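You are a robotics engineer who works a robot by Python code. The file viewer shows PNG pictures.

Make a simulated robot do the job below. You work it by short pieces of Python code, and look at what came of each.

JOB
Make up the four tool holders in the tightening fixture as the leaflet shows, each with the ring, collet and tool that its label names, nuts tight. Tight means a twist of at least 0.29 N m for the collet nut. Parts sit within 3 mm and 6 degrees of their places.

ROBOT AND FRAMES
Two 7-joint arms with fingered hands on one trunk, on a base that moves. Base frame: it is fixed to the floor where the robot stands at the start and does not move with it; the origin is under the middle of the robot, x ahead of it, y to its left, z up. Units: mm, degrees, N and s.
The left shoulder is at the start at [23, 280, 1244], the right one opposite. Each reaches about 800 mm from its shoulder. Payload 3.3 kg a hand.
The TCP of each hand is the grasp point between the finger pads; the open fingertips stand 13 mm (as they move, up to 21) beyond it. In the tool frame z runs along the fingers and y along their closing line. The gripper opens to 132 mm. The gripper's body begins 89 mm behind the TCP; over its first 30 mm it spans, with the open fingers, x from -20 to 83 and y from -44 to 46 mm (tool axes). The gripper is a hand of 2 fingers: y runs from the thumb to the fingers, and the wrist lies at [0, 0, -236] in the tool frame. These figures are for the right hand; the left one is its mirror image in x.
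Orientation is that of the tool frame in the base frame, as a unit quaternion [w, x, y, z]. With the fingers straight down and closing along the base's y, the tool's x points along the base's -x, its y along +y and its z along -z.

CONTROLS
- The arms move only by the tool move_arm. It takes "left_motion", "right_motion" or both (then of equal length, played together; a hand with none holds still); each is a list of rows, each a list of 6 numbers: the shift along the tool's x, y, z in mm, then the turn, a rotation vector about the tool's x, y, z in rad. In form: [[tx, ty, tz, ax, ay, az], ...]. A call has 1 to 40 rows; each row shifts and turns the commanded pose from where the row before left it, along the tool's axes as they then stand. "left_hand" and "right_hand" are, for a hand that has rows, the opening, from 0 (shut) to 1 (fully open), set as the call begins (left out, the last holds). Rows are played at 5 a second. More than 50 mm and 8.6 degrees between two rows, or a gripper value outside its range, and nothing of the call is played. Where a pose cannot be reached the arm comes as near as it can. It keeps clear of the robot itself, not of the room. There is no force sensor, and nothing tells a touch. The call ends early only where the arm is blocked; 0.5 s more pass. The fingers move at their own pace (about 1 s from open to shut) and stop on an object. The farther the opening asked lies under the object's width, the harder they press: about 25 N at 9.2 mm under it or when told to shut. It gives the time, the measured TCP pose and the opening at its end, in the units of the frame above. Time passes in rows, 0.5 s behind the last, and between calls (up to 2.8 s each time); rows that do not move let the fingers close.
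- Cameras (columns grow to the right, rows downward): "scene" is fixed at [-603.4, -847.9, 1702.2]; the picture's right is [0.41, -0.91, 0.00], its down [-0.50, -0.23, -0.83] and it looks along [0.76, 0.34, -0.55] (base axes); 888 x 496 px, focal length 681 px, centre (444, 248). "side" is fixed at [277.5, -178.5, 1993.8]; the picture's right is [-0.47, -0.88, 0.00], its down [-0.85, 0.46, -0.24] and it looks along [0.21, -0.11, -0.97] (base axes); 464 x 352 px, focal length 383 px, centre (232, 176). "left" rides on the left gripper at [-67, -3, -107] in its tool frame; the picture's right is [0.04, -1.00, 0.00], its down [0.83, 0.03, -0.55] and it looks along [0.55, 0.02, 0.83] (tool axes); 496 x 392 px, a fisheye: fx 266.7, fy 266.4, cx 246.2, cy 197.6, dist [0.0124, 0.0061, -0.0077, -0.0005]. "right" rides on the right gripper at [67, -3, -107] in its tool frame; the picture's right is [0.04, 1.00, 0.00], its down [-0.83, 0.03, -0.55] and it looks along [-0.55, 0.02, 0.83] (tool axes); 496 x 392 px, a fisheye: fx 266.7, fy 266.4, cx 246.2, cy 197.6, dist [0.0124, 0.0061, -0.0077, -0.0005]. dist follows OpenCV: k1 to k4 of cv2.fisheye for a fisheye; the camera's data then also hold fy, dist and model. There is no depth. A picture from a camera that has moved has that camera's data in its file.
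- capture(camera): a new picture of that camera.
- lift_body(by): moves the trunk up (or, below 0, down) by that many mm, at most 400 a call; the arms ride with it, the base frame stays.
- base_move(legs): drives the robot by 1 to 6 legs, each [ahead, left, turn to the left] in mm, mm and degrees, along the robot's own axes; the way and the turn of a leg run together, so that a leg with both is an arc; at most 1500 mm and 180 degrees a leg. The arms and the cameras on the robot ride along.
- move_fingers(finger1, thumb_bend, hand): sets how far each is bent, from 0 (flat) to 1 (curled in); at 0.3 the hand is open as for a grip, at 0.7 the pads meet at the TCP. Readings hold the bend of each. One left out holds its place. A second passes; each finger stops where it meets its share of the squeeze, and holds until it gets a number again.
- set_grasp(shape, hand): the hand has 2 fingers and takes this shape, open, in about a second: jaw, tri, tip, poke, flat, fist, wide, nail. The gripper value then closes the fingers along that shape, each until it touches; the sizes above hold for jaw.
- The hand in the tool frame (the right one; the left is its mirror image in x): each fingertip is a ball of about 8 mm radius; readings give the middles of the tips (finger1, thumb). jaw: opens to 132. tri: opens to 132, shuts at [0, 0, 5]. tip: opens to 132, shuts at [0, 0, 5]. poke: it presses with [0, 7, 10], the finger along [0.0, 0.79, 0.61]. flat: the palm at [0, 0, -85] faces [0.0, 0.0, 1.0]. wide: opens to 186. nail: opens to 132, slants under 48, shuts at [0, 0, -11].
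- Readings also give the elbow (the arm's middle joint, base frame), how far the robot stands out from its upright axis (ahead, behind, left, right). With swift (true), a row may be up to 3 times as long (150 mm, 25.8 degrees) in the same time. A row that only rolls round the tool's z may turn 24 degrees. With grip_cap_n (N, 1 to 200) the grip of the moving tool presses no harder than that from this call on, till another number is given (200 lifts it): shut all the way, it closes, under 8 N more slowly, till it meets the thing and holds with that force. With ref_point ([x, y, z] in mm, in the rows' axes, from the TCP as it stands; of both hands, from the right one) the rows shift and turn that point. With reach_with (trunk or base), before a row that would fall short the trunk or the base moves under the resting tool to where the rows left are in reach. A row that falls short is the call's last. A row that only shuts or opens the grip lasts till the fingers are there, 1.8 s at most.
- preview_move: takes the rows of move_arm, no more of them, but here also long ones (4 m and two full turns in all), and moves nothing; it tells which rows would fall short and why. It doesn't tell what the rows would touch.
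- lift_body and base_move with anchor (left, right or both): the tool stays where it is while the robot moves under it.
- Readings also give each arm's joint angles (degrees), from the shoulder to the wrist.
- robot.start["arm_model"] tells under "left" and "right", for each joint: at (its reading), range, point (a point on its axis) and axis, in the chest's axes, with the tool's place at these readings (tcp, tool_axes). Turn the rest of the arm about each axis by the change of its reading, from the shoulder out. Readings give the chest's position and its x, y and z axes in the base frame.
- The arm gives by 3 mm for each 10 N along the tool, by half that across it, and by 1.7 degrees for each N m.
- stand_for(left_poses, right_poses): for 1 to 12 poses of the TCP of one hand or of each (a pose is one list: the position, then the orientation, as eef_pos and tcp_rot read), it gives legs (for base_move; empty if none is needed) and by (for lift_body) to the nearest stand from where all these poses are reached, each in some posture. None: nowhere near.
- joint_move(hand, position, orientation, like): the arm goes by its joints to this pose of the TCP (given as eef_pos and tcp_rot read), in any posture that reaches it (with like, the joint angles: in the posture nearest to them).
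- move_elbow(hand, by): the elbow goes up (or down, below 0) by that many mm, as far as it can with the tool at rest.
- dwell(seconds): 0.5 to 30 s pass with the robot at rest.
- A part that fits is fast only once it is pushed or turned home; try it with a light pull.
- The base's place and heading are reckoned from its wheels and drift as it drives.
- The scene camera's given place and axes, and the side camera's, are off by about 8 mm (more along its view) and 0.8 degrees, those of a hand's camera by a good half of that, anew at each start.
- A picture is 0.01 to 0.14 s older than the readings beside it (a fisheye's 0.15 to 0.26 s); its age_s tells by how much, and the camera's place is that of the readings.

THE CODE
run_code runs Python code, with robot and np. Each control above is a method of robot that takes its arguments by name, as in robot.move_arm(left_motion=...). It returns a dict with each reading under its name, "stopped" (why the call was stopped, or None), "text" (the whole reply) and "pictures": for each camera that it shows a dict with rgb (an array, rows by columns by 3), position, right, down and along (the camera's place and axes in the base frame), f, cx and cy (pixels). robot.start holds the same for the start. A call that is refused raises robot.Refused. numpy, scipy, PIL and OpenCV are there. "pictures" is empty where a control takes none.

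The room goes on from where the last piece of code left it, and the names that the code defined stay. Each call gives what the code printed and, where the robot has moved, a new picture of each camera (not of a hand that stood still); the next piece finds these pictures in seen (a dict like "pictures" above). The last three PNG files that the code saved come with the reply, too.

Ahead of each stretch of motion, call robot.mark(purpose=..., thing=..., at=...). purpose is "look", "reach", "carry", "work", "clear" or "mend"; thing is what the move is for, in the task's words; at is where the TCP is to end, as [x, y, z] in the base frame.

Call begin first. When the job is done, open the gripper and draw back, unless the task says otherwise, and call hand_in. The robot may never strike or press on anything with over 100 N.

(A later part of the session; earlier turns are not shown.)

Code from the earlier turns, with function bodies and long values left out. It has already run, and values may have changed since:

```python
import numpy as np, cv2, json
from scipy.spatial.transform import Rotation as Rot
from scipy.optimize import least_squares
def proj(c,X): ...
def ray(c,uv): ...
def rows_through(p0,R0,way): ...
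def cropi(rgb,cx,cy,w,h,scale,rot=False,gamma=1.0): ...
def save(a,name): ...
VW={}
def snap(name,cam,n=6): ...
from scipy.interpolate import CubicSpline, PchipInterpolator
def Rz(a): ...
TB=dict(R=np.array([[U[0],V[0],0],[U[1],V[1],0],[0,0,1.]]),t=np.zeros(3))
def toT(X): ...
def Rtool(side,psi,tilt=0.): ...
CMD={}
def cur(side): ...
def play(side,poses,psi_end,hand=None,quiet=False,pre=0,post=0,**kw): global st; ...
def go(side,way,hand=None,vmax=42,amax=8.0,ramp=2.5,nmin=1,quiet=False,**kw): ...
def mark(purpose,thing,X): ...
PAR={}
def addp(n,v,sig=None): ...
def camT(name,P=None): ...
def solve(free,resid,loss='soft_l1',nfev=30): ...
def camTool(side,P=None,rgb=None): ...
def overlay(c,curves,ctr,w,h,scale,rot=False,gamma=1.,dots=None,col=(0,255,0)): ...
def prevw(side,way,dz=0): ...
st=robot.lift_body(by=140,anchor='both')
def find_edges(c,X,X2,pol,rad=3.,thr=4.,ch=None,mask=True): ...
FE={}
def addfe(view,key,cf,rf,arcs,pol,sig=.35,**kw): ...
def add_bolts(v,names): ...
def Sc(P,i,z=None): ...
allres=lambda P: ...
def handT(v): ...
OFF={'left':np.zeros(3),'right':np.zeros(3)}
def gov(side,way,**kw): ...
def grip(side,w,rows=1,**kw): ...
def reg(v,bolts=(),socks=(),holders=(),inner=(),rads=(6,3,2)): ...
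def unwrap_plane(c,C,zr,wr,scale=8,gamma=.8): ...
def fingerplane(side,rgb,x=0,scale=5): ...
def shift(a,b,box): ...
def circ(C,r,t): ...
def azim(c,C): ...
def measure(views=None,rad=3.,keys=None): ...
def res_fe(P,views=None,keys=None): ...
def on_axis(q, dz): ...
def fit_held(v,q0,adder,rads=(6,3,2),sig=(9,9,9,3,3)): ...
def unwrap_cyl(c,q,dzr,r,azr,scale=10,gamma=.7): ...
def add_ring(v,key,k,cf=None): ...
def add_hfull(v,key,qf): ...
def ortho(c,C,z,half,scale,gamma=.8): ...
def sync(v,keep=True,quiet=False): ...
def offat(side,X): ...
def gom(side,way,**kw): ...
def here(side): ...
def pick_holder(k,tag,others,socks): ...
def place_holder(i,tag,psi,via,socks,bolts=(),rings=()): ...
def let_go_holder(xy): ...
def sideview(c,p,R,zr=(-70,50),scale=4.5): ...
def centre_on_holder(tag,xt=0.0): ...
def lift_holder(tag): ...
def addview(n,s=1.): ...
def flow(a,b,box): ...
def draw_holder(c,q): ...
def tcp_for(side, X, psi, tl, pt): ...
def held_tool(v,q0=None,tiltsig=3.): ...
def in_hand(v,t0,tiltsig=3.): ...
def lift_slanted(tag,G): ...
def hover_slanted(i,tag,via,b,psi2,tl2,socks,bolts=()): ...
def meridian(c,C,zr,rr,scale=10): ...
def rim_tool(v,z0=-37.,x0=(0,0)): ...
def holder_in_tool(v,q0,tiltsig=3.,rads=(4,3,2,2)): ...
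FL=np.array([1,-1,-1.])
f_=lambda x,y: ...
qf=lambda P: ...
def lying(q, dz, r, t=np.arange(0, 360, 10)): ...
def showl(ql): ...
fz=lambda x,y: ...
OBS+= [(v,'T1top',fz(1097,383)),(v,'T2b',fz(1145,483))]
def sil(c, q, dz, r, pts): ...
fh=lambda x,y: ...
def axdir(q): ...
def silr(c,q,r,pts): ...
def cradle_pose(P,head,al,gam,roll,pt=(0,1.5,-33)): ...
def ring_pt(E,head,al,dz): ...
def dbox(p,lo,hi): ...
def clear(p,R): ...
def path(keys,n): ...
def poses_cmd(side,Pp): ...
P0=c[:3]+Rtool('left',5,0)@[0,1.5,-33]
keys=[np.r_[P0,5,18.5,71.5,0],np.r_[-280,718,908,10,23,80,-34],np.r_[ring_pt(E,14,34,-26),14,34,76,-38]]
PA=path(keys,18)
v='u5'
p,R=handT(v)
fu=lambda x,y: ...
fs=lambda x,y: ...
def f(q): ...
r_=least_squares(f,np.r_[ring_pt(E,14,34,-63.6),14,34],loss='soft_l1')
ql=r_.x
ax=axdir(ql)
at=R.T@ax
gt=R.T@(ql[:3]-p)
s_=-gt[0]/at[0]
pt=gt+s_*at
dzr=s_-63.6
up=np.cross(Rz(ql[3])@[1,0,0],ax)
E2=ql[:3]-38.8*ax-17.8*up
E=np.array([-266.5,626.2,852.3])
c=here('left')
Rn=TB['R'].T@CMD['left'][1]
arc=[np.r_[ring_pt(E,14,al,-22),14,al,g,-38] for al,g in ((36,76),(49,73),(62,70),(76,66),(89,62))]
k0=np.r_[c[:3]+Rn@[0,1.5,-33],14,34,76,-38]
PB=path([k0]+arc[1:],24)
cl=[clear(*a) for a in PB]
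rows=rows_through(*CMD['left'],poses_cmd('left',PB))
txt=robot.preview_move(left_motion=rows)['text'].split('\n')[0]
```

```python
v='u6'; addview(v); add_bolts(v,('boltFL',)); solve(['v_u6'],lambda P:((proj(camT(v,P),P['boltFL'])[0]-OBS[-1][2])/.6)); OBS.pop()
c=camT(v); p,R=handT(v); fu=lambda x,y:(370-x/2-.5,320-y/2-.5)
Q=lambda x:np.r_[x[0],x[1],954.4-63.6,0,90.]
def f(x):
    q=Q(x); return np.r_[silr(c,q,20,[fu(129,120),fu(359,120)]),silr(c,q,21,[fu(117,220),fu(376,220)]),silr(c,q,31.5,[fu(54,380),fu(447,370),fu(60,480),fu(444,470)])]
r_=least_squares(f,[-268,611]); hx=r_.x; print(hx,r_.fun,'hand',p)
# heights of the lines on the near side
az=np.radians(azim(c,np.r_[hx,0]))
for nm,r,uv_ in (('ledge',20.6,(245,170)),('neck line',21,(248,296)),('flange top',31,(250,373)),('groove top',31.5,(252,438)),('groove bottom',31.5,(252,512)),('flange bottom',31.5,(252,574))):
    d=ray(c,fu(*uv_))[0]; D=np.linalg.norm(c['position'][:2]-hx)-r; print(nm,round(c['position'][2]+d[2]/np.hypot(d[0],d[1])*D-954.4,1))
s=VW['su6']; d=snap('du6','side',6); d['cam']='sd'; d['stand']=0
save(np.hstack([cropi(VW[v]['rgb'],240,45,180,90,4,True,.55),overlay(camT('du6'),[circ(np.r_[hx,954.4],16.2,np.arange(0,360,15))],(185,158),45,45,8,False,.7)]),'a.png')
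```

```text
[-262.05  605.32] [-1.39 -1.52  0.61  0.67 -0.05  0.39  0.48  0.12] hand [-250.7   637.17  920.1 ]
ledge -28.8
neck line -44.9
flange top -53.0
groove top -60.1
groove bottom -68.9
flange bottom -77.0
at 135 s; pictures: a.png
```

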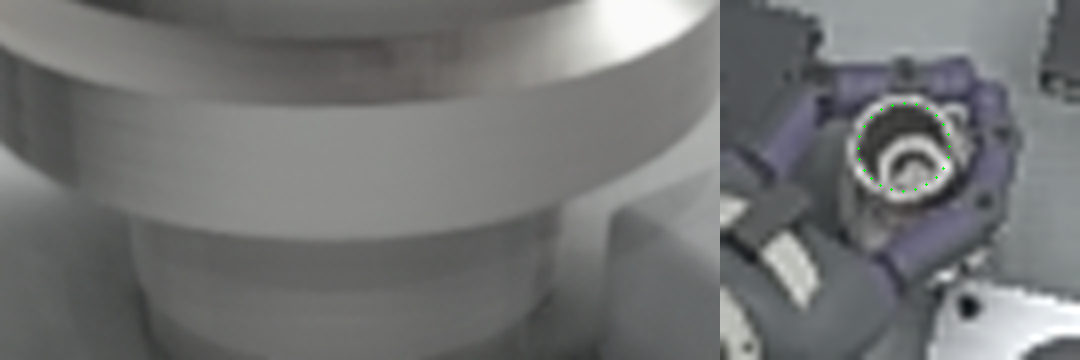

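```python
PAR['xH_nl']=hx.copy(); hx=PAR['xH_nl']
for k in [k for k in FE if k[1].startswith(('H_nl','q'))]: FE.pop(k)
txt=prevw('left',[(*hx,935,-98,0),(*hx,871,-98,0),(*hx,925,-98,0),(-185,536,925,-30,0),(-185,536,898,-30,0)]); print(txt)
if txt.startswith('every'):
    mark('mend','fallen tool holder',(*hx,872))
    gov('left',[(-254,622,927,-38,45),(*hx,935,-80,10),(*hx,925,-98,0),(*hx,895,-98,0)],hand=76/132,vmax=10,amax=7,pre=2,post=2,grip_cap_n=200)
    v='u7'; snap(v,'left',3); qh,e=holder_in_tool(v,[0,0,59,0,0],tiltsig=.3,rads=(12,8,5,3,2))
```

```text
every row is in reach
left cmd [-267.79  608.25  894.99  -98.      0.  ] read-cmd [ 3.02 -0.14  2.71] rot [-0.2   0.11 -0.19] w 75.8 J [63, 61, -96, 87, -60, -12, -56] zc 1387.3 stop None
u7 in tool [ 0.52 -0.49 56.98 -1.2   0.02] bottom [  2.66  -0.53 -45.39] fit 1.51 w 75.8
at 140 s; pictures: scene, left, side
```

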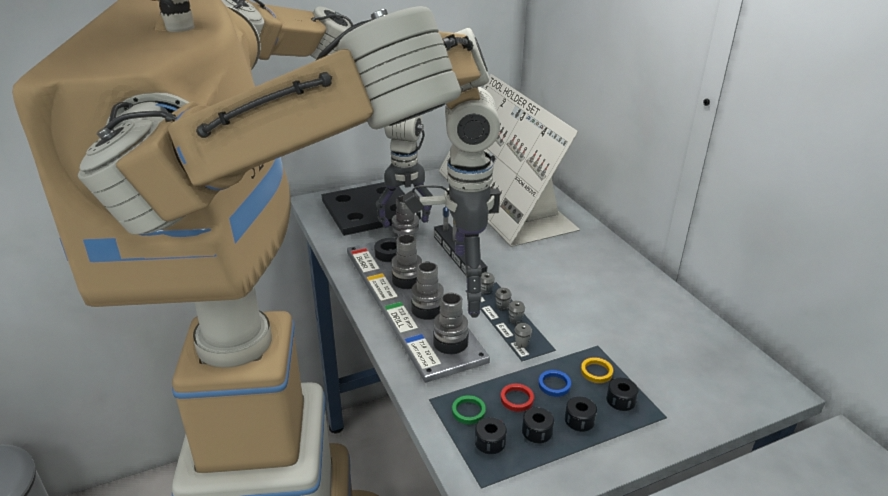

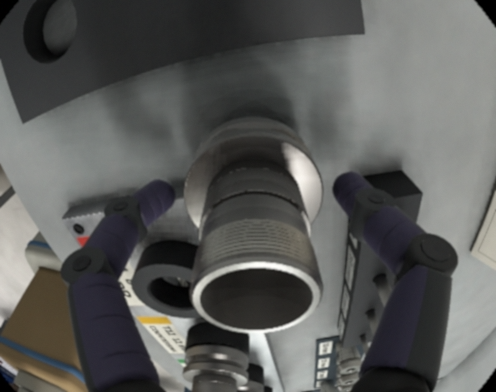

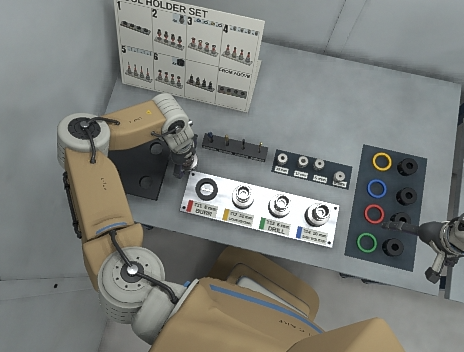

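```python
def rim_fit(v,x,rads=(4,3,2,2),ret=False):
    side=VW[v]['cam']; c=camTool(side,rgb=VW[v]['rgb']); x=np.array(x,float); r=PAR['Hg'][1]
    for rad in rads:
        t=np.arange(0,360,3.); ok,p,n=find_edges(c,circ(x,r,t),circ(x,r+.3,t),1,rad,6)
        r_=least_squares(lambda x:((proj(c,circ(x,r,t[ok]))-p[ok])*n[ok]).sum(1),x,loss='soft_l1',f_scale=.3); x=r_.x
    print(v,'rim in tool',x,'px',round(np.median(np.abs(r_.fun)),2),ok.sum()); return (x,c,p[ok]) if ret else x
x,c,pp=rim_fit('u7',[0,0,-58.5],rads=(6,4,3,2),ret=True)
save(overlay(c,[circ(x+[0,0,dz],r,np.arange(0,360,8)) for dz,r in ((0,16.26),(30,20.3),(54.1,31.6),(77,31.5))],(252,225),200,240,3,True,.7,dots=pp),'a.png')
```

```text
u7 rim in tool [ -0.87   0.41 -57.89] px 0.12 120
at 140 s; pictures: a.png
```

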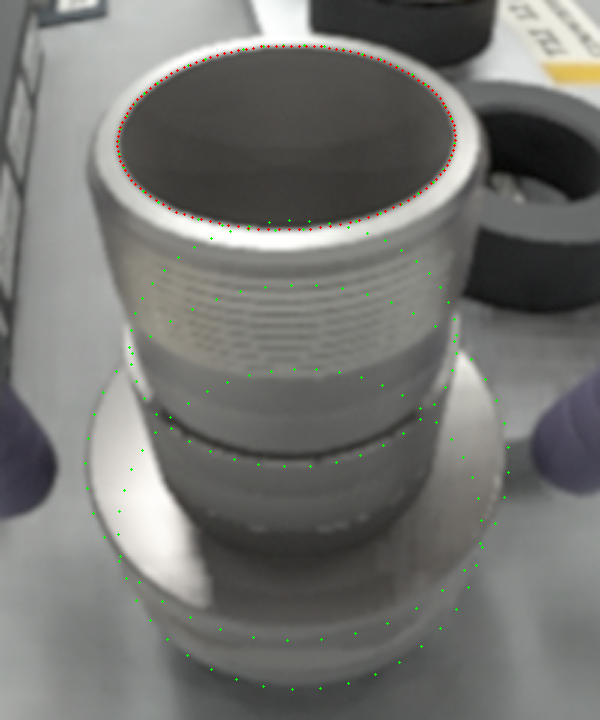

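```python
c=cur('left'); R=Rtool('left',-98,0); G=c[:3]+R@[-.3,0,24.3]
go('left',[G],vmax=8,post=2); snap('u8','left',3)
grip('left',0,rows=3); print(st['left_fingertips']); snap('u9','left',3)
fb=(205,120,300,175)
print('flange',flow('u8','u9',fb),'ground',flow('u8','u9',(30,20,120,110)))
save(np.hstack([cropi(VW[n]['rgb'],252,245,260,290,2.2,True,.7) for n in ('u8','u9')]),'a.png')
```

```text
left cmd [-268.09  608.29  870.69  -98.      0.  ] read-cmd [ 2.39 -0.35  1.71] rot [-0.2   0.11 -0.08] w 75.8 J [60, 58, -96, 83, -56, -11, -58] zc 1387.4 stop None
left cmd [-268.09  608.29  870.69  -98.      0.  ] read-cmd [2.79 0.41 0.21] rot [-0.1   0.05 -0.08] w 45.9 J [60, 58, -96, 82, -55, -12, -58] zc 1387.2 stop None
[[-0.3, 28.3, 3.7], [0.2, -31.7, 4.2]]
flange [-2.64 10.11  0.63] ground [-4.04  3.09  0.9 ]
at 144 s; pictures: scene, left, side, a.png
```

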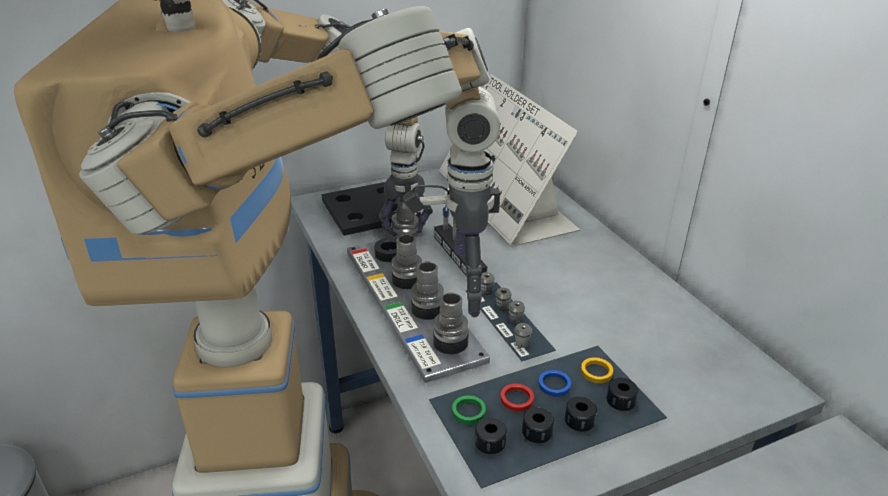

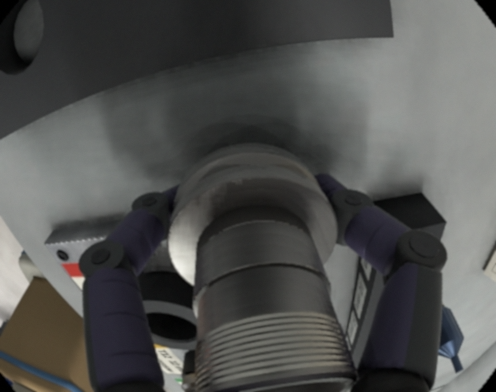

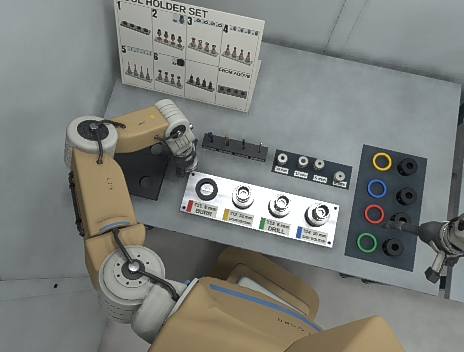

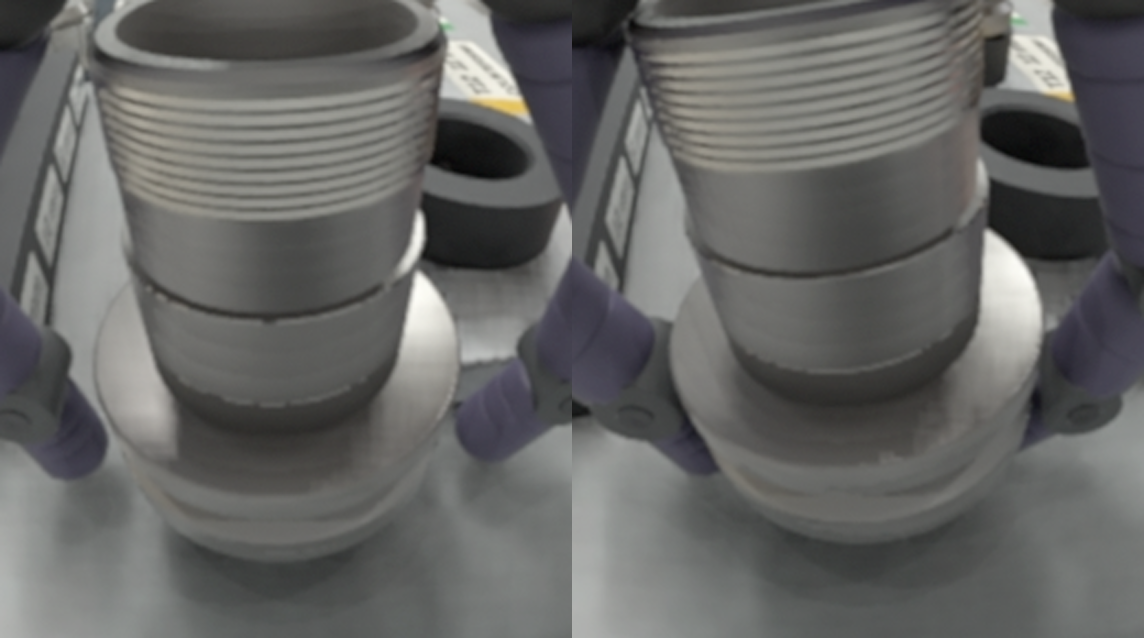

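```python
def upcam(v):
    side=VW[v]['cam']; m=camTool(side,rgb=VW[v]['rgb']); F=np.diag([1.,-1,-1]); c=dict(m); c['position']=F@m['position']; c['R']=F@m['R']; return c
def sil_pts(c,q,r,dzs,sgn):
    """outline points of a cylinder about the axis q, on one side"""
    out=[];out2=[]
    for dz in dzs:
        C=on_axis(q,dz)[:3]; a=on_axis(q,dz+1)[:3]-C; d=c['position']-C; d-=a*(d@a); D=np.linalg.norm(d); d/=D; e=np.cross(a,d)*sgn
        out.append(C+r*(d*r/D+e*np.sqrt(1-r*r/D/D))); out2.append(out[-1]+.3*e)
    return np.array(out),np.array(out2)
def fit_rev(c,q0,circles,sils,rads=(6,4,3,2),sig=(9,9,9,5,5)):
    """circles: (dz,r,arcs,pol,thr,sig); sils: (r,dz0,dz1,pol,thr,sig)"""
    q=np.array(q0,float); q0=q.copy()
    for rad in rads:
        M=[];N=[]
        for dz,r,arcs,pol,thr,sg_,*kw in circles:
            C=on_axis(q,dz); az=azim(c,C); stp=np.degrees(2.2/(r/np.linalg.norm(c['position']-C[:3])*c['f']))
            for a,b_ in arcs:
                t_=az+np.linspace(a,b_,max(3,int((b_-a)/stp))); ok,p,n=find_edges(c,circ(C,r,t_),circ(C,r+.3,t_),pol,rad,thr,**(kw[0] if kw else {})); M.append((dz,r,t_[ok],p[ok],n[ok]/sg_))
        for r,d0,d1,pol,thr,sg_,*kw in sils:
            for sgn in (1,-1):
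                dzs=np.arange(d0,d1,1.); ok,p,n=find_edges(c,*sil_pts(c,q,r,dzs,sgn),pol,rad,thr,**(kw[0] if kw else {}))
                if ok.any(): N.append((r,dzs[ok],sgn,p[ok],n[ok]/sg_))
        f=lambda q:np.concatenate([((proj(c,circ(on_axis(q,dz),r,t_))-p)*n).sum(1) for dz,r,t_,p,n in M if len(t_)]+[((proj(c,sil_pts(c,q,r,dzs,sgn)[0])-p)*n).sum(1) for r,dzs,sgn,p,n in N]+[(q-q0)/np.array(sig)])
        r_=least_squares(f,q,loss='soft_l1'); q=r_.x
    dots=np.concatenate([m[3] for m in M]+[m[3] for m in N]); curves=[circ(on_axis(q,a[0]),a[1],np.arange(0,360,8)) for a in circles]
    return q,round(float(np.median(np.abs(r_.fun))),2),curves,dots
HC=[(-30.0,20.26,[(-65,65)],-1,4,.4),(-54.1,31.6,[(60,110),(250,300)],0,5,.6),(-77,31.4,[(-35,35)],0,3,.8)]
HS=[(20,-28,-5,0,5,.6),(21,-44,-32,0,5,.6)]
c8=upcam('u8'); q8,e,cv,dots=fit_rev(c8,[0,0,82.5,0,0],HC,HS,sig=(9,9,9,.3,.3)); print(q8,e); a=overlay(c8,cv,(252,245),260,290,2.2,True,.7,dots=dots)
c9=upcam('u9'); q9,e,cv,dots=fit_rev(c9,[0,3,89,0,4.5],HC,HS,rads=(10,7,5,3,2)); print(q9,e,'bottom',on_axis(q9,-102.4)[:3],'flange bottom',on_axis(q9,-77)[:3])
save(np.hstack([a,overlay(c9,cv,(252,245),260,290,2.2,True,.7,dots=dots)]),'a.png')
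```

```text
[ 1.84 -0.17 82.33  1.68 -0.68] 0.63
[ 4.97  4.31 86.31  3.02  5.03] 0.79 bottom [ -0.42  -4.68 -15.56] flange bottom [ 0.92 -2.45  9.71]
at 144 s; pictures: a.png
```

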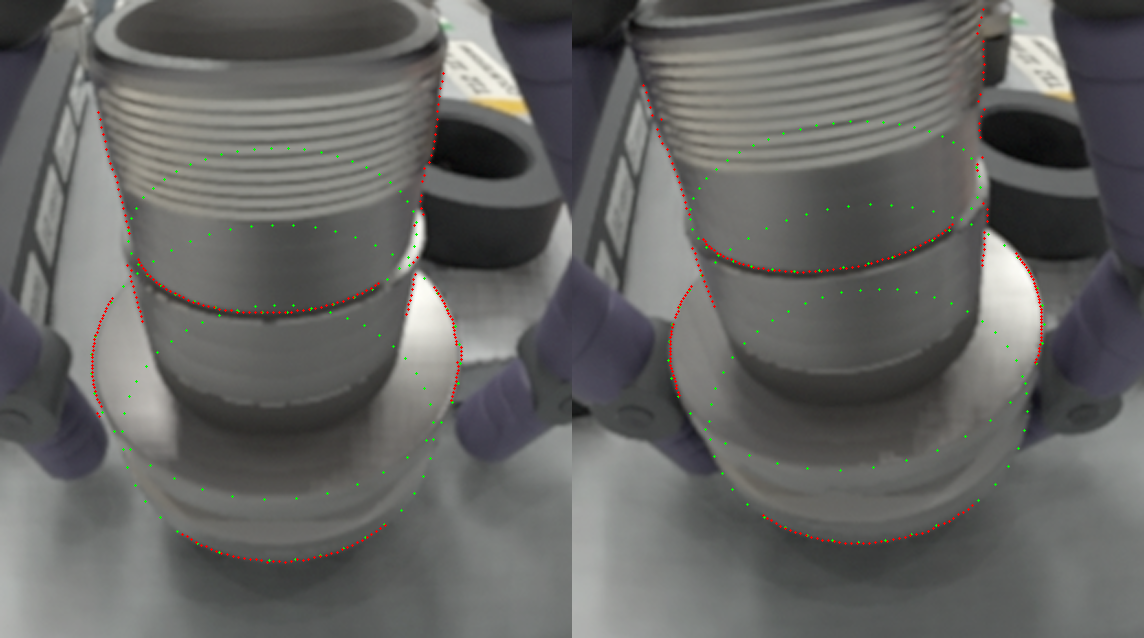

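```python
QB=np.array([1.84,-.17,0,1.68,-.68])+[.4,0,0,0,0]     # bias of this fit, from the upright picture
def held_geom(q):
    qq=q-QB; top=qq[:3]*FL; bot=on_axis(qq,-102.4)[:3]*FL; a=(top-bot)/102.4; return bot,a
def upright_pose(bot,a,X,psi):
    """hand pose that puts the held part's foot at X with its axis upright"""
    R=Rtool('left',psi,0); w=R@a; k=np.cross(w,[0,0,1.]); R=Rot.from_rotvec(k/np.linalg.norm(k)*np.arcsin(np.linalg.norm(k))).as_matrix()@R
    return np.array(X)-R@bot,R
def go_poses(side,keys,n,psi_end,**kw):
    p0,R0=CMD[side]; K=[(toT(p0)+OFF[side],TB['R'].T@R0)]+list(keys)
    rv=[np.zeros(3)]+[Rot.from_matrix(R@K[0][1].T).as_rotvec() for p,R in K[1:]]
    A=np.c_[[p for p,R in K],rv]; d=np.r_[0,np.cumsum(np.linalg.norm(np.diff(A,axis=0)*[1,1,1,60,60,60],axis=1)+1e-3)]
    s=np.arange(1,n+1)/n; s=.7*(1-np.cos(np.pi*s))/2+.3*s; B=PchipInterpolator(d,A)(s*d[-1])
    play(side,poses_cmd(side,[(b[:3],Rot.from_rotvec(b[3:]).as_matrix()@K[0][1]) for b in B]),psi_end,**kw)
bot,a=held_geom(q9); print(bot,a)
OFF['left']=np.array([5.8,-2.9,1.2])
P1=upright_pose(bot,a,(*hx,902),-98); mark('carry','tool holder',P1[0])
c=here('left'); go_poses('left',[(c[:3]+[0,0,16],Rtool('left',-98,0)),P1],10,-98,post=2)
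snap('w1','left',3); c_=upcam('w1'); q1,e,cv,dots=fit_rev(c_,q9,HC,HS,rads=(4,3,2)); print(q1,e,held_geom(q1))
s=snap('sw1','scene',12); s['cam']='sc'; s['stand']=0
a_=unwrap_plane(camT('sw1'),hx,(878,948),45,8,1.); save(np.clip((a_.astype(float)-15)*1.6,0,255).astype(np.uint8),'a.png'); print('scene azimuth',azim(camT('sw1'),np.r_[hx,0]))
```

```text
[ 0.35  5.73 15.56] [ 0.02 -0.1  -0.99]
left cmd [-267.98  612.43  916.84  -97.93    1.35] read-cmd [ 3.81 -1.24  2.46] rot [ 0.   -0.28 -0.02] w 45.1 J [62, 68, -93, 97, -56, -16, -55] zc 1387.3 stop None
[ 6.6   3.12 86.17  4.1   4.93] 0.87 (array([ 0.04,  6.74, 15.65]), array([ 0.04, -0.1 , -0.99]))
scene azimuth -20.573816636360455
at 146 s; pictures: scene, left, side, a.png
```

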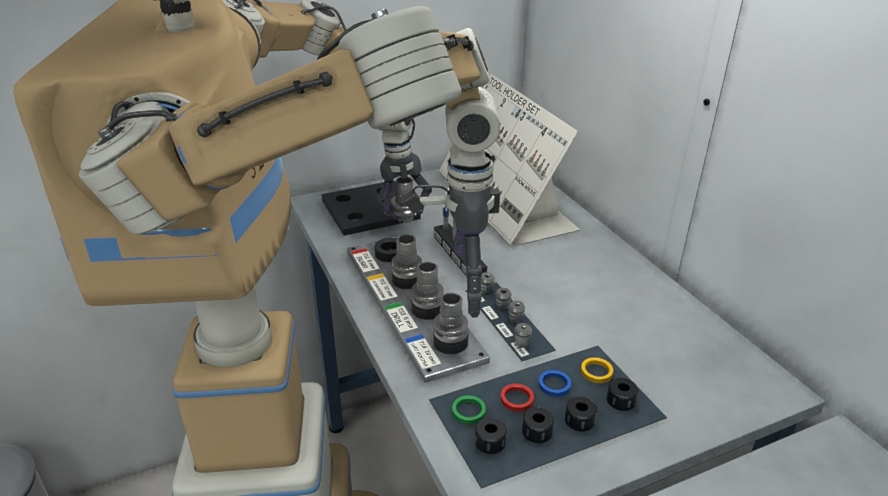

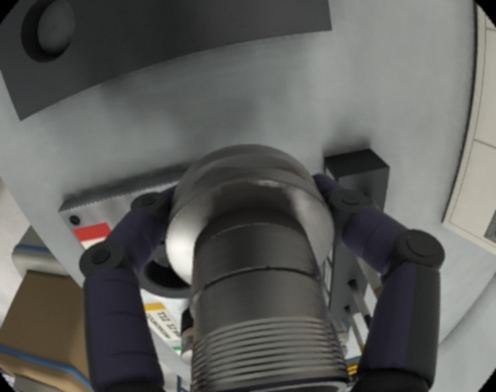

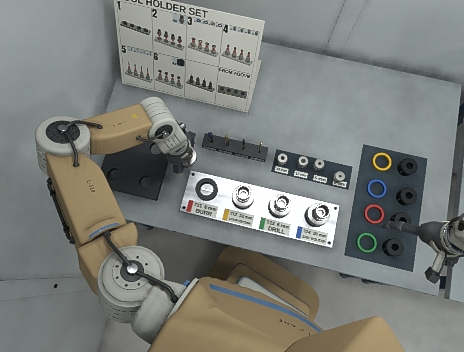

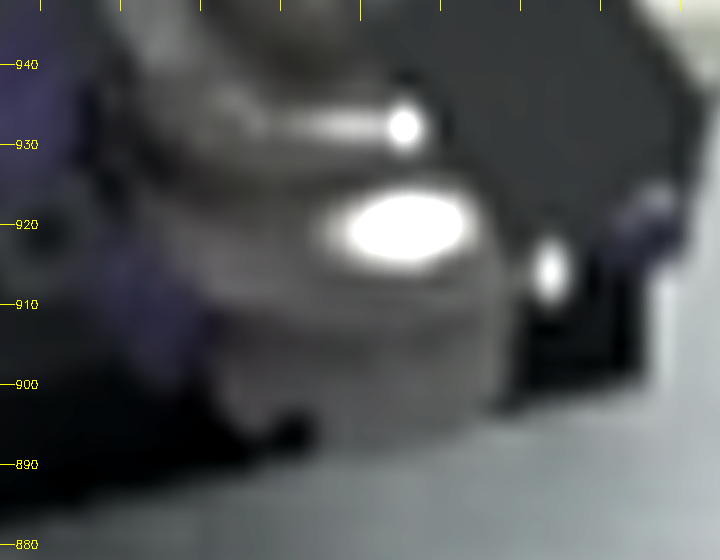

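```python
bot,a=held_geom((q1+q9)/2); C=Sc(PAR,0)
P2=upright_pose(bot,a,(C[0],C[1],897),-48.5); mark('carry','tool holder',P2[0])
OFF['left']=np.array([5.9,-3.1,1.6])
go_poses('left',[upright_pose(bot,a,(-222,568,904),-72),P2],14,-48.5,post=2)
v='w2'; snap(v,'left',4); c_=upcam(v); q2,e,cv,dots=fit_rev(c_,q1,HC,HS,rads=(4,3,2)); print(q2,e,held_geom(q2))
addview(v); add_bolts(v,('boltNL',)); 
addp('H2',[Sc(PAR,1)[0],Sc(PAR,1)[1],969.8]); 
s=snap('sw2','scene',12); s['cam']='sc'; s['stand']=0
a_=unwrap_plane(camT('sw2'),C,(868,938),45,7,1.); print('scene azimuth',azim(camT('sw2'),C))
c=camT(v); ov=overlay(c,[circ(Sc(PAR,i,z),33,np.arange(0,360,8)) for i in (0,1) for z in (889,868)]+[np.array([PAR['boltNL'],PAR['boltFL']])],(248,160),440,320,1.53,True,.7)
save(np.hstack([np.clip((a_.astype(float)-15)*1.6,0,255).astype(np.uint8),cv2.resize(ov,(674,490))]),'a.png')
```

```text
left cmd [-195.03  542.14  911.53  -48.41    1.9 ] read-cmd [2.75 0.69 4.67] rot [-0.21 -0.24  0.02] w 45.2 J [58, 57, -91, 113, -70, -33, 21] zc 1388.6 stop None
[ 6.91  3.17 86.24  4.55  5.18] 0.89 (array([-0.45,  7.13, 15.5 ]), array([ 0.05, -0.1 , -0.99]))
scene azimuth -18.884466134659124
at 149 s; pictures: scene, left, side, a.png
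```

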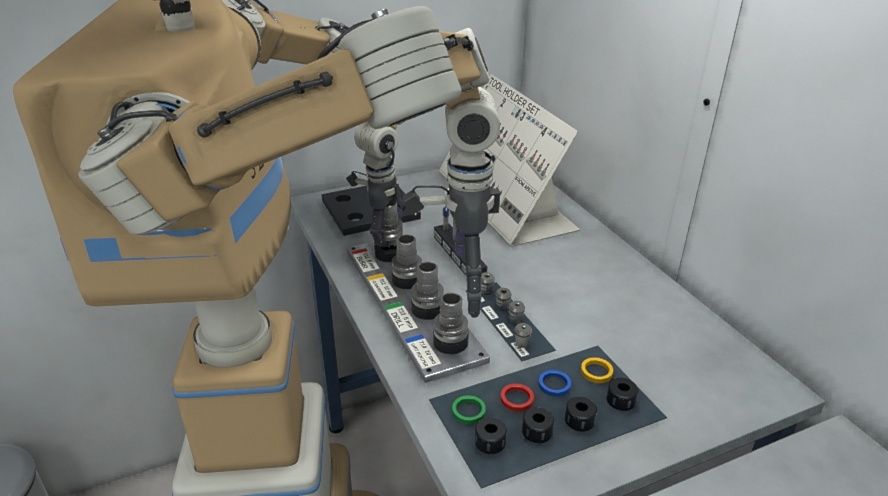

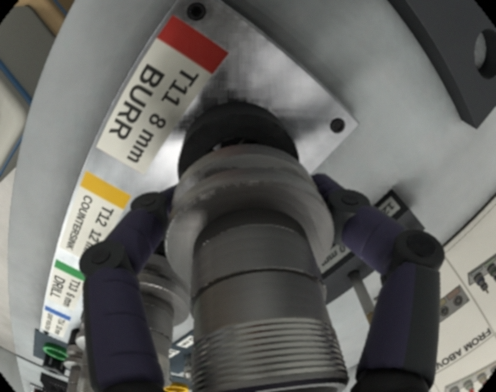

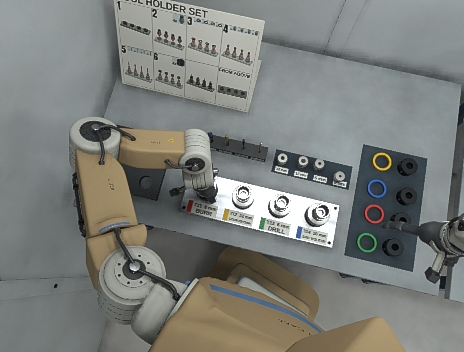

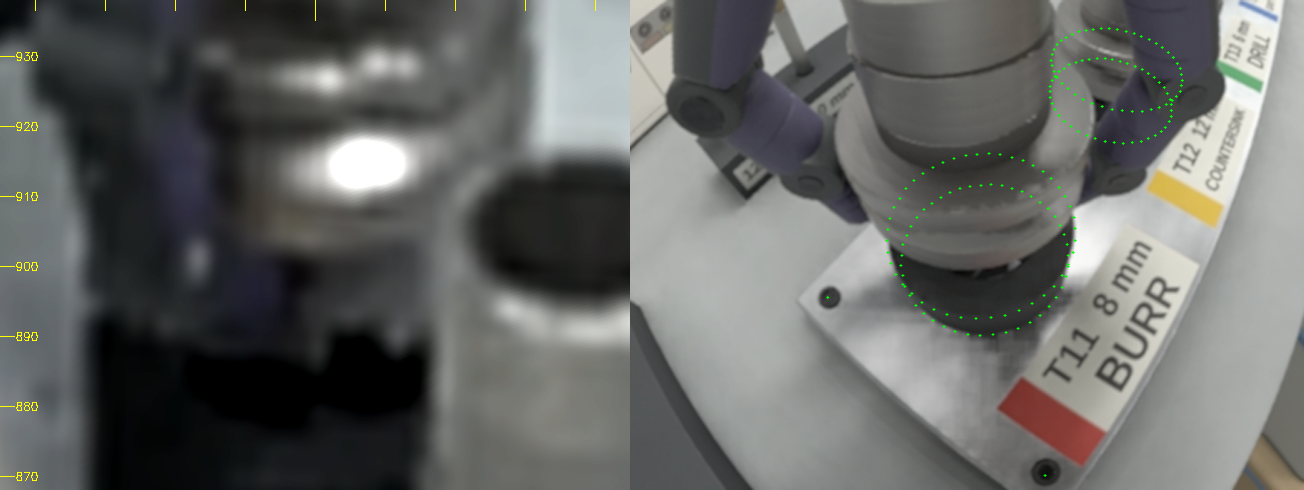

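```python
OBS.pop(); PAR.pop('H2')
def reg_pts(v,bolts,rads=(4,3,2)):
    add_bolts(v,bolts); o=OBS[-len(bolts):]
    for rad in rads:
        measure([v],rad); solve(['v_'+v],lambda P:np.r_[res_fe(P,[v]),((proj(camT(v,P),[P[a[1]] for a in o])-[a[2] for a in o])/.15).ravel()])
    print(v,PAR['v_'+v],np.median(np.abs(res_fe(PAR,[v])))*.35,proj(camT(v),[PAR[a[1]] for a in o])-[a[2] for a in o])
addfe(v,'Sb0',lambda P:Sc(P,0,P['boltFL'][2]),lambda P:P['Sr'][0],[(-60,60)],+1,thr=8,sig=.6)
addfe(v,'So0',lambda P:Sc(P,0),lambda P:P['Sr'][0],[(50,75),(285,310)],+1,thr=8,sig=.6)
reg_pts(v,('boltNL','boltFL')); sync(v,keep=False)
p,R=handT(v); bot,a=held_geom((q2+q1)/2); print('foot',p+R@bot,'axis',np.degrees(R@a)[:2],'socket',C)
print('tips',[p+R@np.array(x) for x in st['left_fingertips']])
```

```text
w2 [-0.94 -0.55  1.15  0.08  0.01 -0.18] 0.15961717653794993 [[ 0.12  0.18]
 [-0.02  0.89]]
sync w2 hand [-189.82  538.89  914.11] OFF [ 5.21 -3.24  2.58] rot [-0.25 -0.12 -0.28]
foot [-186.02  535.    897.96] axis [0.4  0.81] socket [-185.51  536.02  889.08]
tips [array([-171.17,  517.26,  907.08]), array([-209.93,  561.37,  912.83])]
at 149 s; pictures: none, as the robot has not moved
```

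```python
p0=toT(CMD['left'][0])+OFF['left']; Rn=TB['R'].T@CMD['left'][1]
mark('carry','tool holder',p0+[.5,1,-12.5])
go_poses('left',[(p0+[.5,1,-4],Rn),(p0+[.5,1,-12.5],Rn)],5,-48.5,post=2)
def look_holder(v,q0):
    snap(v,'left',3); addview(v); addfe(v,'Sb0',lambda P:Sc(P,0,P['boltFL'][2]),lambda P:P['Sr'][0],[(-40,40)],+1,thr=8,sig=.6); reg_pts(v,('boltFL',))
    c_=upcam(v); q,e,cv,dots=fit_rev(c_,q0,HC,HS,rads=(9,6,4,3,2)); p,R=handT(v); b_,a_=held_geom(q)
    print('hand',p,'q',q,e,'foot',p+R@b_,'lean',np.degrees(R@a_)[:2],'w',st['left_width'],st['left_fingertips']); return q,overlay(c_,cv,(252,225),280,330,1.6,True,.7,dots=dots)
q3,i1=look_holder('w3',q2)
grip('left',47,rows=2); q4,i2=look_holder('w4',q3)
save(np.hstack([i1,i2]),'a.png')
```

```text
left cmd [-194.53  543.14  899.03  -48.41    1.9 ] read-cmd [2.38 0.74 5.57] rot [-0.32 -0.35  0.1 ] w 45.2 J [56, 56, -91, 110, -67, -33, 18] zc 1388.0 stop None
w3 [-0.11  1.05  0.79  0.06  0.01 -0.1 ] 0.12918524439540177 [[-0.03  0.67]]
hand [-189.27  540.12  903.64] q [ 7.49  3.21 86.33  4.97  5.17] 0.85 foot [-185.68  535.78  887.68] lean [0.82 1.44] w 45.2 [[-0.4, 29.1, 4.3], [-0.4, -29.9, 4.1]]
left cmd [-194.53  543.14  899.03  -48.41    1.9 ] read-cmd [ 2.88 -0.56  5.47] rot [-0.21 -0.36  0.02] w 48.5 J [56, 56, -91, 110, -67, -33, 18] zc 1388.1 stop None
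w4 [-0.71  0.95 -1.06  0.03  0.02 -0.09] 0.14819506935091198 [[-0.11  0.58]]
hand [-189.56  540.19  903.5 ] q [ 9.19  3.89 86.4   6.06  3.71] 0.94 foot [-188.24  538.14  887.81] lean [2.29 1.13] w 48.5 [[0.4, 28.1, 3.5], [-0.2, -34.6, 4.7]]
at 152 s; pictures: scene, left, side, a.png
```

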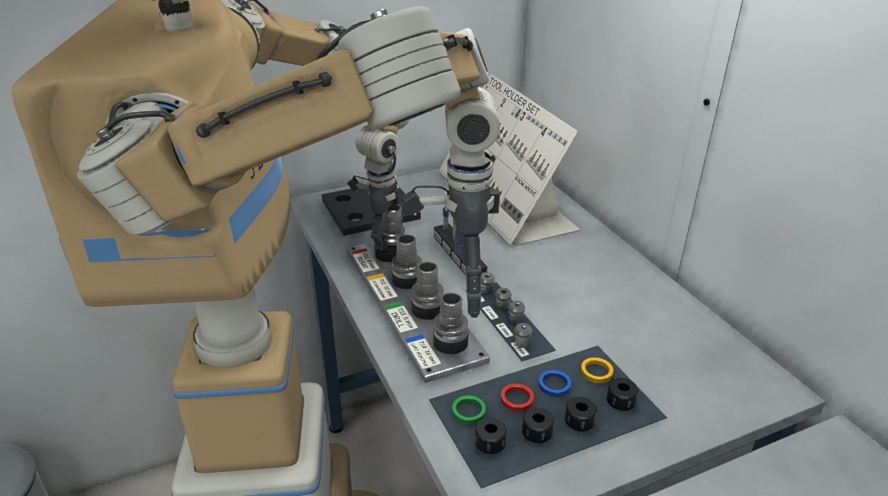

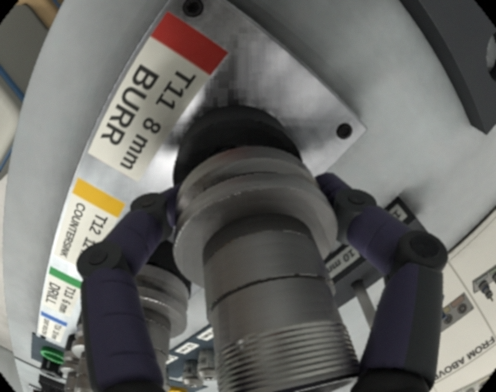

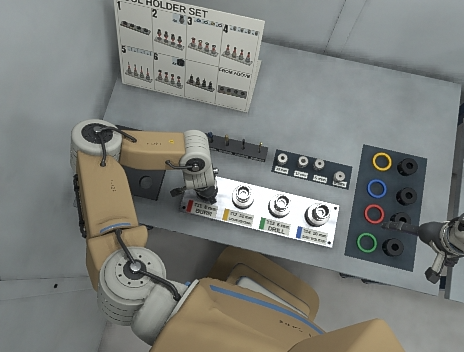

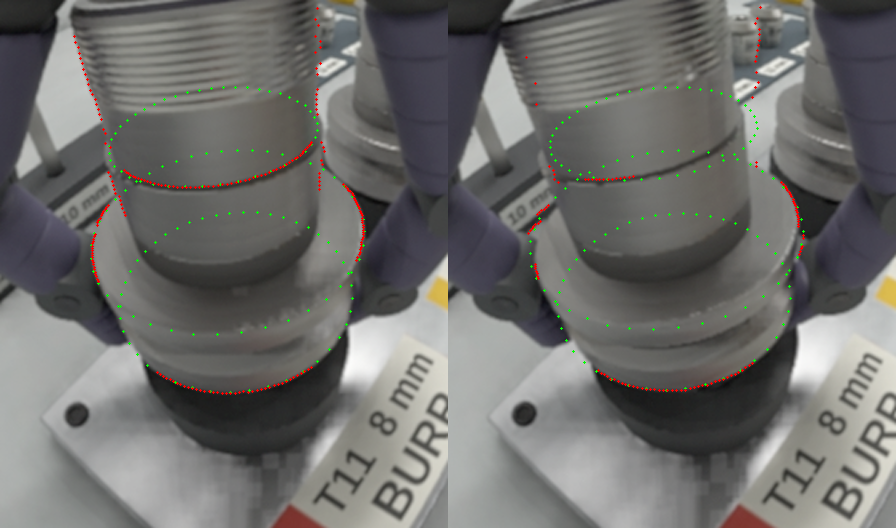

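```python
c_=upcam('w4'); q4,e,cv,dots=fit_rev(c_,[8.5,10,87,5,9.5],HC,HS,rads=(6,4,3,2)); p,R=handT('w4'); b_,a_=held_geom(q4)
print(q4,e,'foot',p+R@b_,'lean',np.degrees(R@a_)[:2],'tips',[p+R@np.array(x) for x in st['left_fingertips']])
s=snap('sw4','scene',12); s['cam']='sc'; s['stand']=0; d=snap('dw4','side',8); d['cam']='sd'; d['stand']=0
a_2=unwrap_plane(camT('sw4'),C,(868,1000),50,4,.6)
save(np.hstack([overlay(c_,cv,(252,225),280,330,1.6,True,.7,dots=dots),a_2]),'a.png')
```

```text
[12.93  9.38 83.81  8.9   8.95] 0.75 foot [-186.72  534.45  886.52] lean [0.94 7.  ] tips [array([-170.86,  519.77,  897.55]), array([-212.67,  566.32,  901.87])]
at 152 s; pictures: a.png
```

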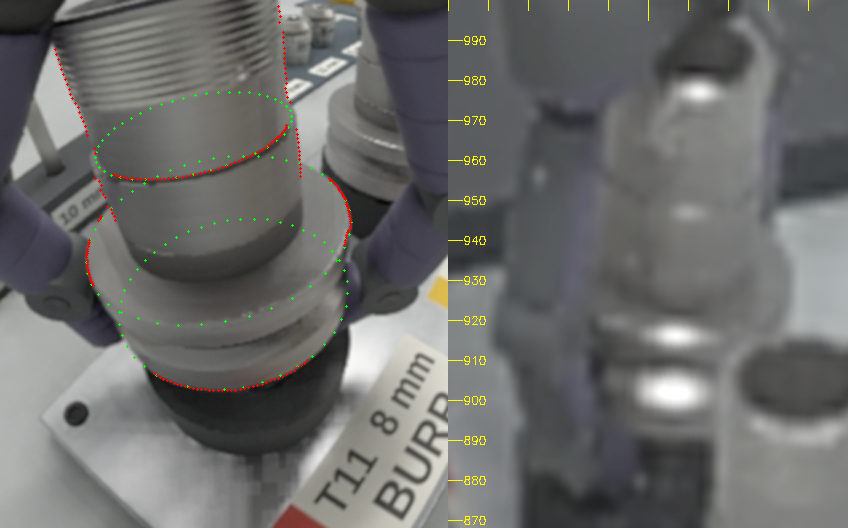

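```python
p0=toT(CMD['left'][0])+OFF['left']; Rn=TB['R'].T@CMD['left'][1]
go_poses('left',[(p0+Rn@[.8,1.2,0]+[0,0,2.5],Rn)],2,-48.5,hand=52/132,post=3)
snap('w5','left',3); addview('w5'); addfe('w5','Sb0',lambda P:Sc(P,0,P['boltFL'][2]),lambda P:P['Sr'][0],[(-40,40)],+1,thr=8,sig=.6); reg_pts('w5',('boltFL',))
s=snap('sw5','scene',8); s['cam']='sc'; s['stand']=0; print(st['left_fingertips'])
save(np.hstack([cropi(VW['w5']['rgb'],252,225,280,330,1.6,True,.7),unwrap_plane(camT('sw5'),C,(868,1000),50,4,.6)]),'a.png')
```

```text
left cmd [-193.14  542.77  901.44  -48.41    1.9 ] read-cmd [ 2.29 -1.09  2.56] rot [-0.21 -0.36  0.02] w 52.6 J [56, 56, -91, 111, -67, -33, 18] zc 1388.7 stop None
w5 [-0.61  1.03  0.86  0.06  0.03 -0.1 ] 0.10136880657874417 [[-0.02  0.59]]
[[0.4, 30.0, 3.7], [-0.2, -37.3, 4.9]]
at 153 s; pictures: scene, left, side, a.png
```

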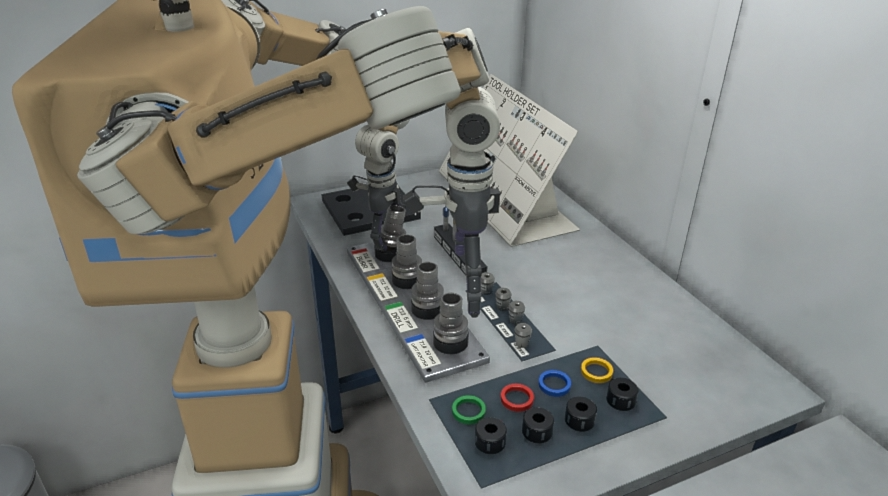

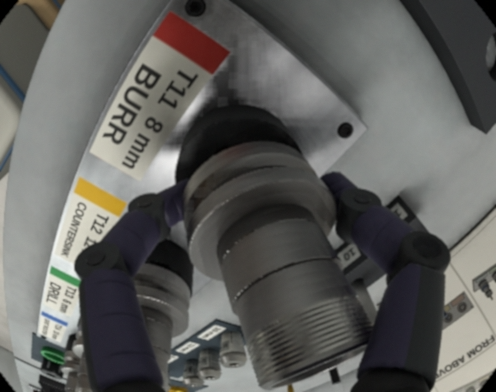

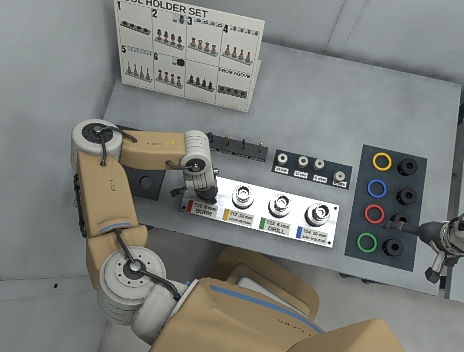

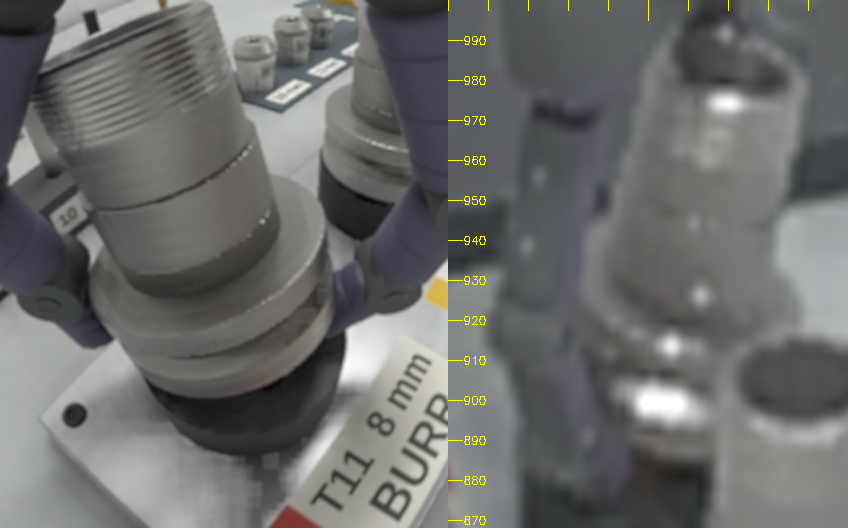

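```python
p,R=handT('w5'); c=camT('w5'); fu=lambda x,y:(392-x/1.6-.5,390-y/1.6-.5)
addp('q_w5',[-184,557,984,2,13],[15,15,9,9,9]); qf=lambda P:P['q_w5']
addfe('w5','heldg',lambda P:on_axis(qf(P),-30),lambda P:20.26,[(-65,65)],-1,thr=4)
addfe('w5','heldf',lambda P:on_axis(qf(P),-54.1),lambda P:31.6,[(60,110),(250,300)],0,thr=5,sig=.6)
addfe('w5','heldb',lambda P:on_axis(qf(P),-77),lambda P:31.4,[(-40,40)],-1,thr=8,sig=.6)
def fpts(P):
    q=P['q_w5']; out=[]
    for dz,r,pts_ in ((-30,20.26,[(100,209),(180,190),(250,143)]),(-54.1,31.6,[(90,265),(322,215)]),(-77,31.4,[(215,398),(150,380),(300,368)]),(-1.5,19.8,[(35,70),(120,22)])):
        P_=proj(c,circ(on_axis(q,dz),r,np.arange(0,360,.5))); out+=[np.min(np.linalg.norm(P_-fu(*x),axis=1)) for x in pts_]
    top=proj(camT('sw5'),q[:3])[0]; az=np.radians(azim(camT('sw5'),C)); tp=proj(camT('sw5'),np.r_[C[:2]+(728-648)/4*np.array([-np.sin(az),np.cos(az)]),985])[0]
    return np.r_[out,(top-tp)*2]
solve(['q_w5'],fpts); print(PAR['q_w5'])
for rad in (4,3,2): measure(['w5'],rad,'held'); solve(['q_w5'],lambda P:np.r_[res_fe(P,['w5'],'held'),fpts(P)])
q=PAR['q_w5']; print(q,'foot',on_axis(q,-102.4)[:3],'socket',C)
B=circ(on_axis(q,-102.4),17.8,np.arange(0,360,45)); print(np.c_[np.arange(0,360,45),np.hypot(*(B[:,:2]-C[:2]).T),B[:,2]].T)
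tips=[p+R@np.array(x) for x in st['left_fingertips']]; print('hand',p,'tips',tips)
for X in tips:
    Fb=circ(on_axis(q,-77),31.5,np.arange(0,360,2)); print('tip to flange edge',np.min(np.linalg.norm(Fb-X,axis=1)))
print('top in tool',R.T@(q[:3]-p),'flange in tool',R.T@(on_axis(q,-77)[:3]-p))
cv=[circ(on_axis(q,dz),r,np.arange(0,360,8)) for dz,r in ((0,19),(-30,20.3),(-54.1,31.6),(-77,31.4),(-102.4,17.8))]
save(np.hstack([overlay(c,cv,(252,225),280,330,1.6,True,.7),overlay(camT('sw5'),cv,(392,232),60,66,8,False,.6)]),'a.png')
```

```text
[-187.43  556.88  981.83   -0.38   13.88]
[-185.9   559.52  979.21    0.57   15.61] foot [-186.92  531.62  880.68] socket [-185.51  536.02  889.08]
[[  0.    45.    90.   135.   180.   225.   270.   315.  ]
 [ 16.98  13.56  12.82  16.    19.7   21.63  21.59  19.97]
 [880.51 877.17 875.89 877.42 880.86 884.2  885.47 883.95]]
hand [-188.78  539.47  903.82] tips [array([-168.87,  517.65,  897.41]), array([-213.65,  567.66,  902.35])]
tip to flange edge 14.2354817922568
tip to flange edge 9.39729106121429
top in tool [ 17.86 -19.98 -73.31] flange in tool [ 1.02  1.97 -1.45]
at 153 s; pictures: a.png
```

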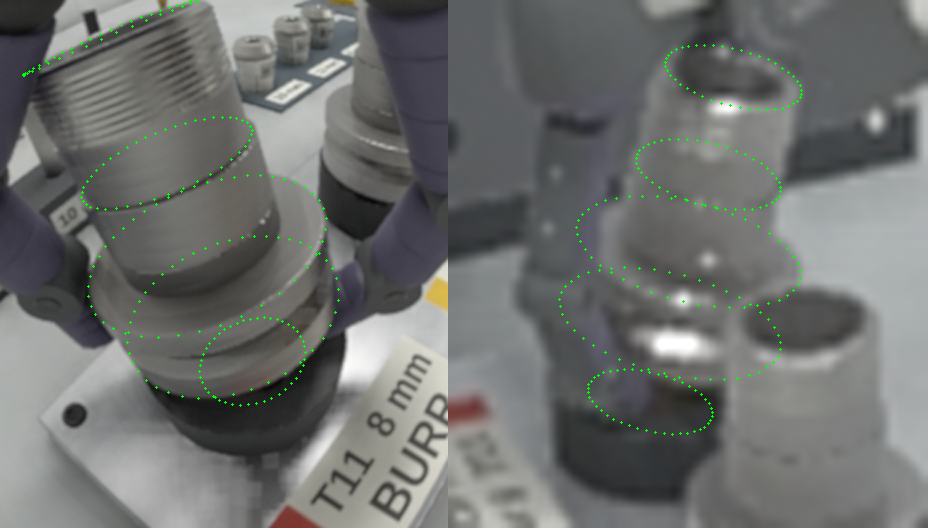

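```python
p0=toT(CMD['left'][0])+OFF['left']; Rn=TB['R'].T@CMD['left'][1]
go_poses('left',[(p0+Rn@[0,3,0]+[0,0,2],Rn)],2,-48.5,hand=74/132,post=4)
snap('w6','left',3); addview('w6'); addfe('w6','Sb0',lambda P:Sc(P,0,P['boltFL'][2]),lambda P:P['Sr'][0],[(-40,40)],+1,thr=8,sig=.6); reg_pts('w6',('boltFL',))
s=snap('sw6','scene',8); s['cam']='sc'; s['stand']=0; print(st['left_fingertips'])
save(np.hstack([cropi(VW['w6']['rgb'],252,225,280,330,1.6,True,.7),unwrap_plane(camT('sw6'),C,(868,1000),50,4,.6)]),'a.png')
```

```text
left cmd [-191.16  540.54  903.14  -48.41    1.9 ] read-cmd [ 2.45 -1.09  3.06] rot [-0.21 -0.24  0.02] w 78.3 J [56, 56, -91, 111, -68, -34, 20] zc 1388.6 stop None
w6 [ 0.3   0.63  0.45  0.04  0.   -0.1 ] 0.18277618499384357 [[-0.05  0.42]]
[[0.3, 45.1, 5.3], [0.0, -45.3, 5.2]]
at 154 s; pictures: scene, left, side, a.png
```

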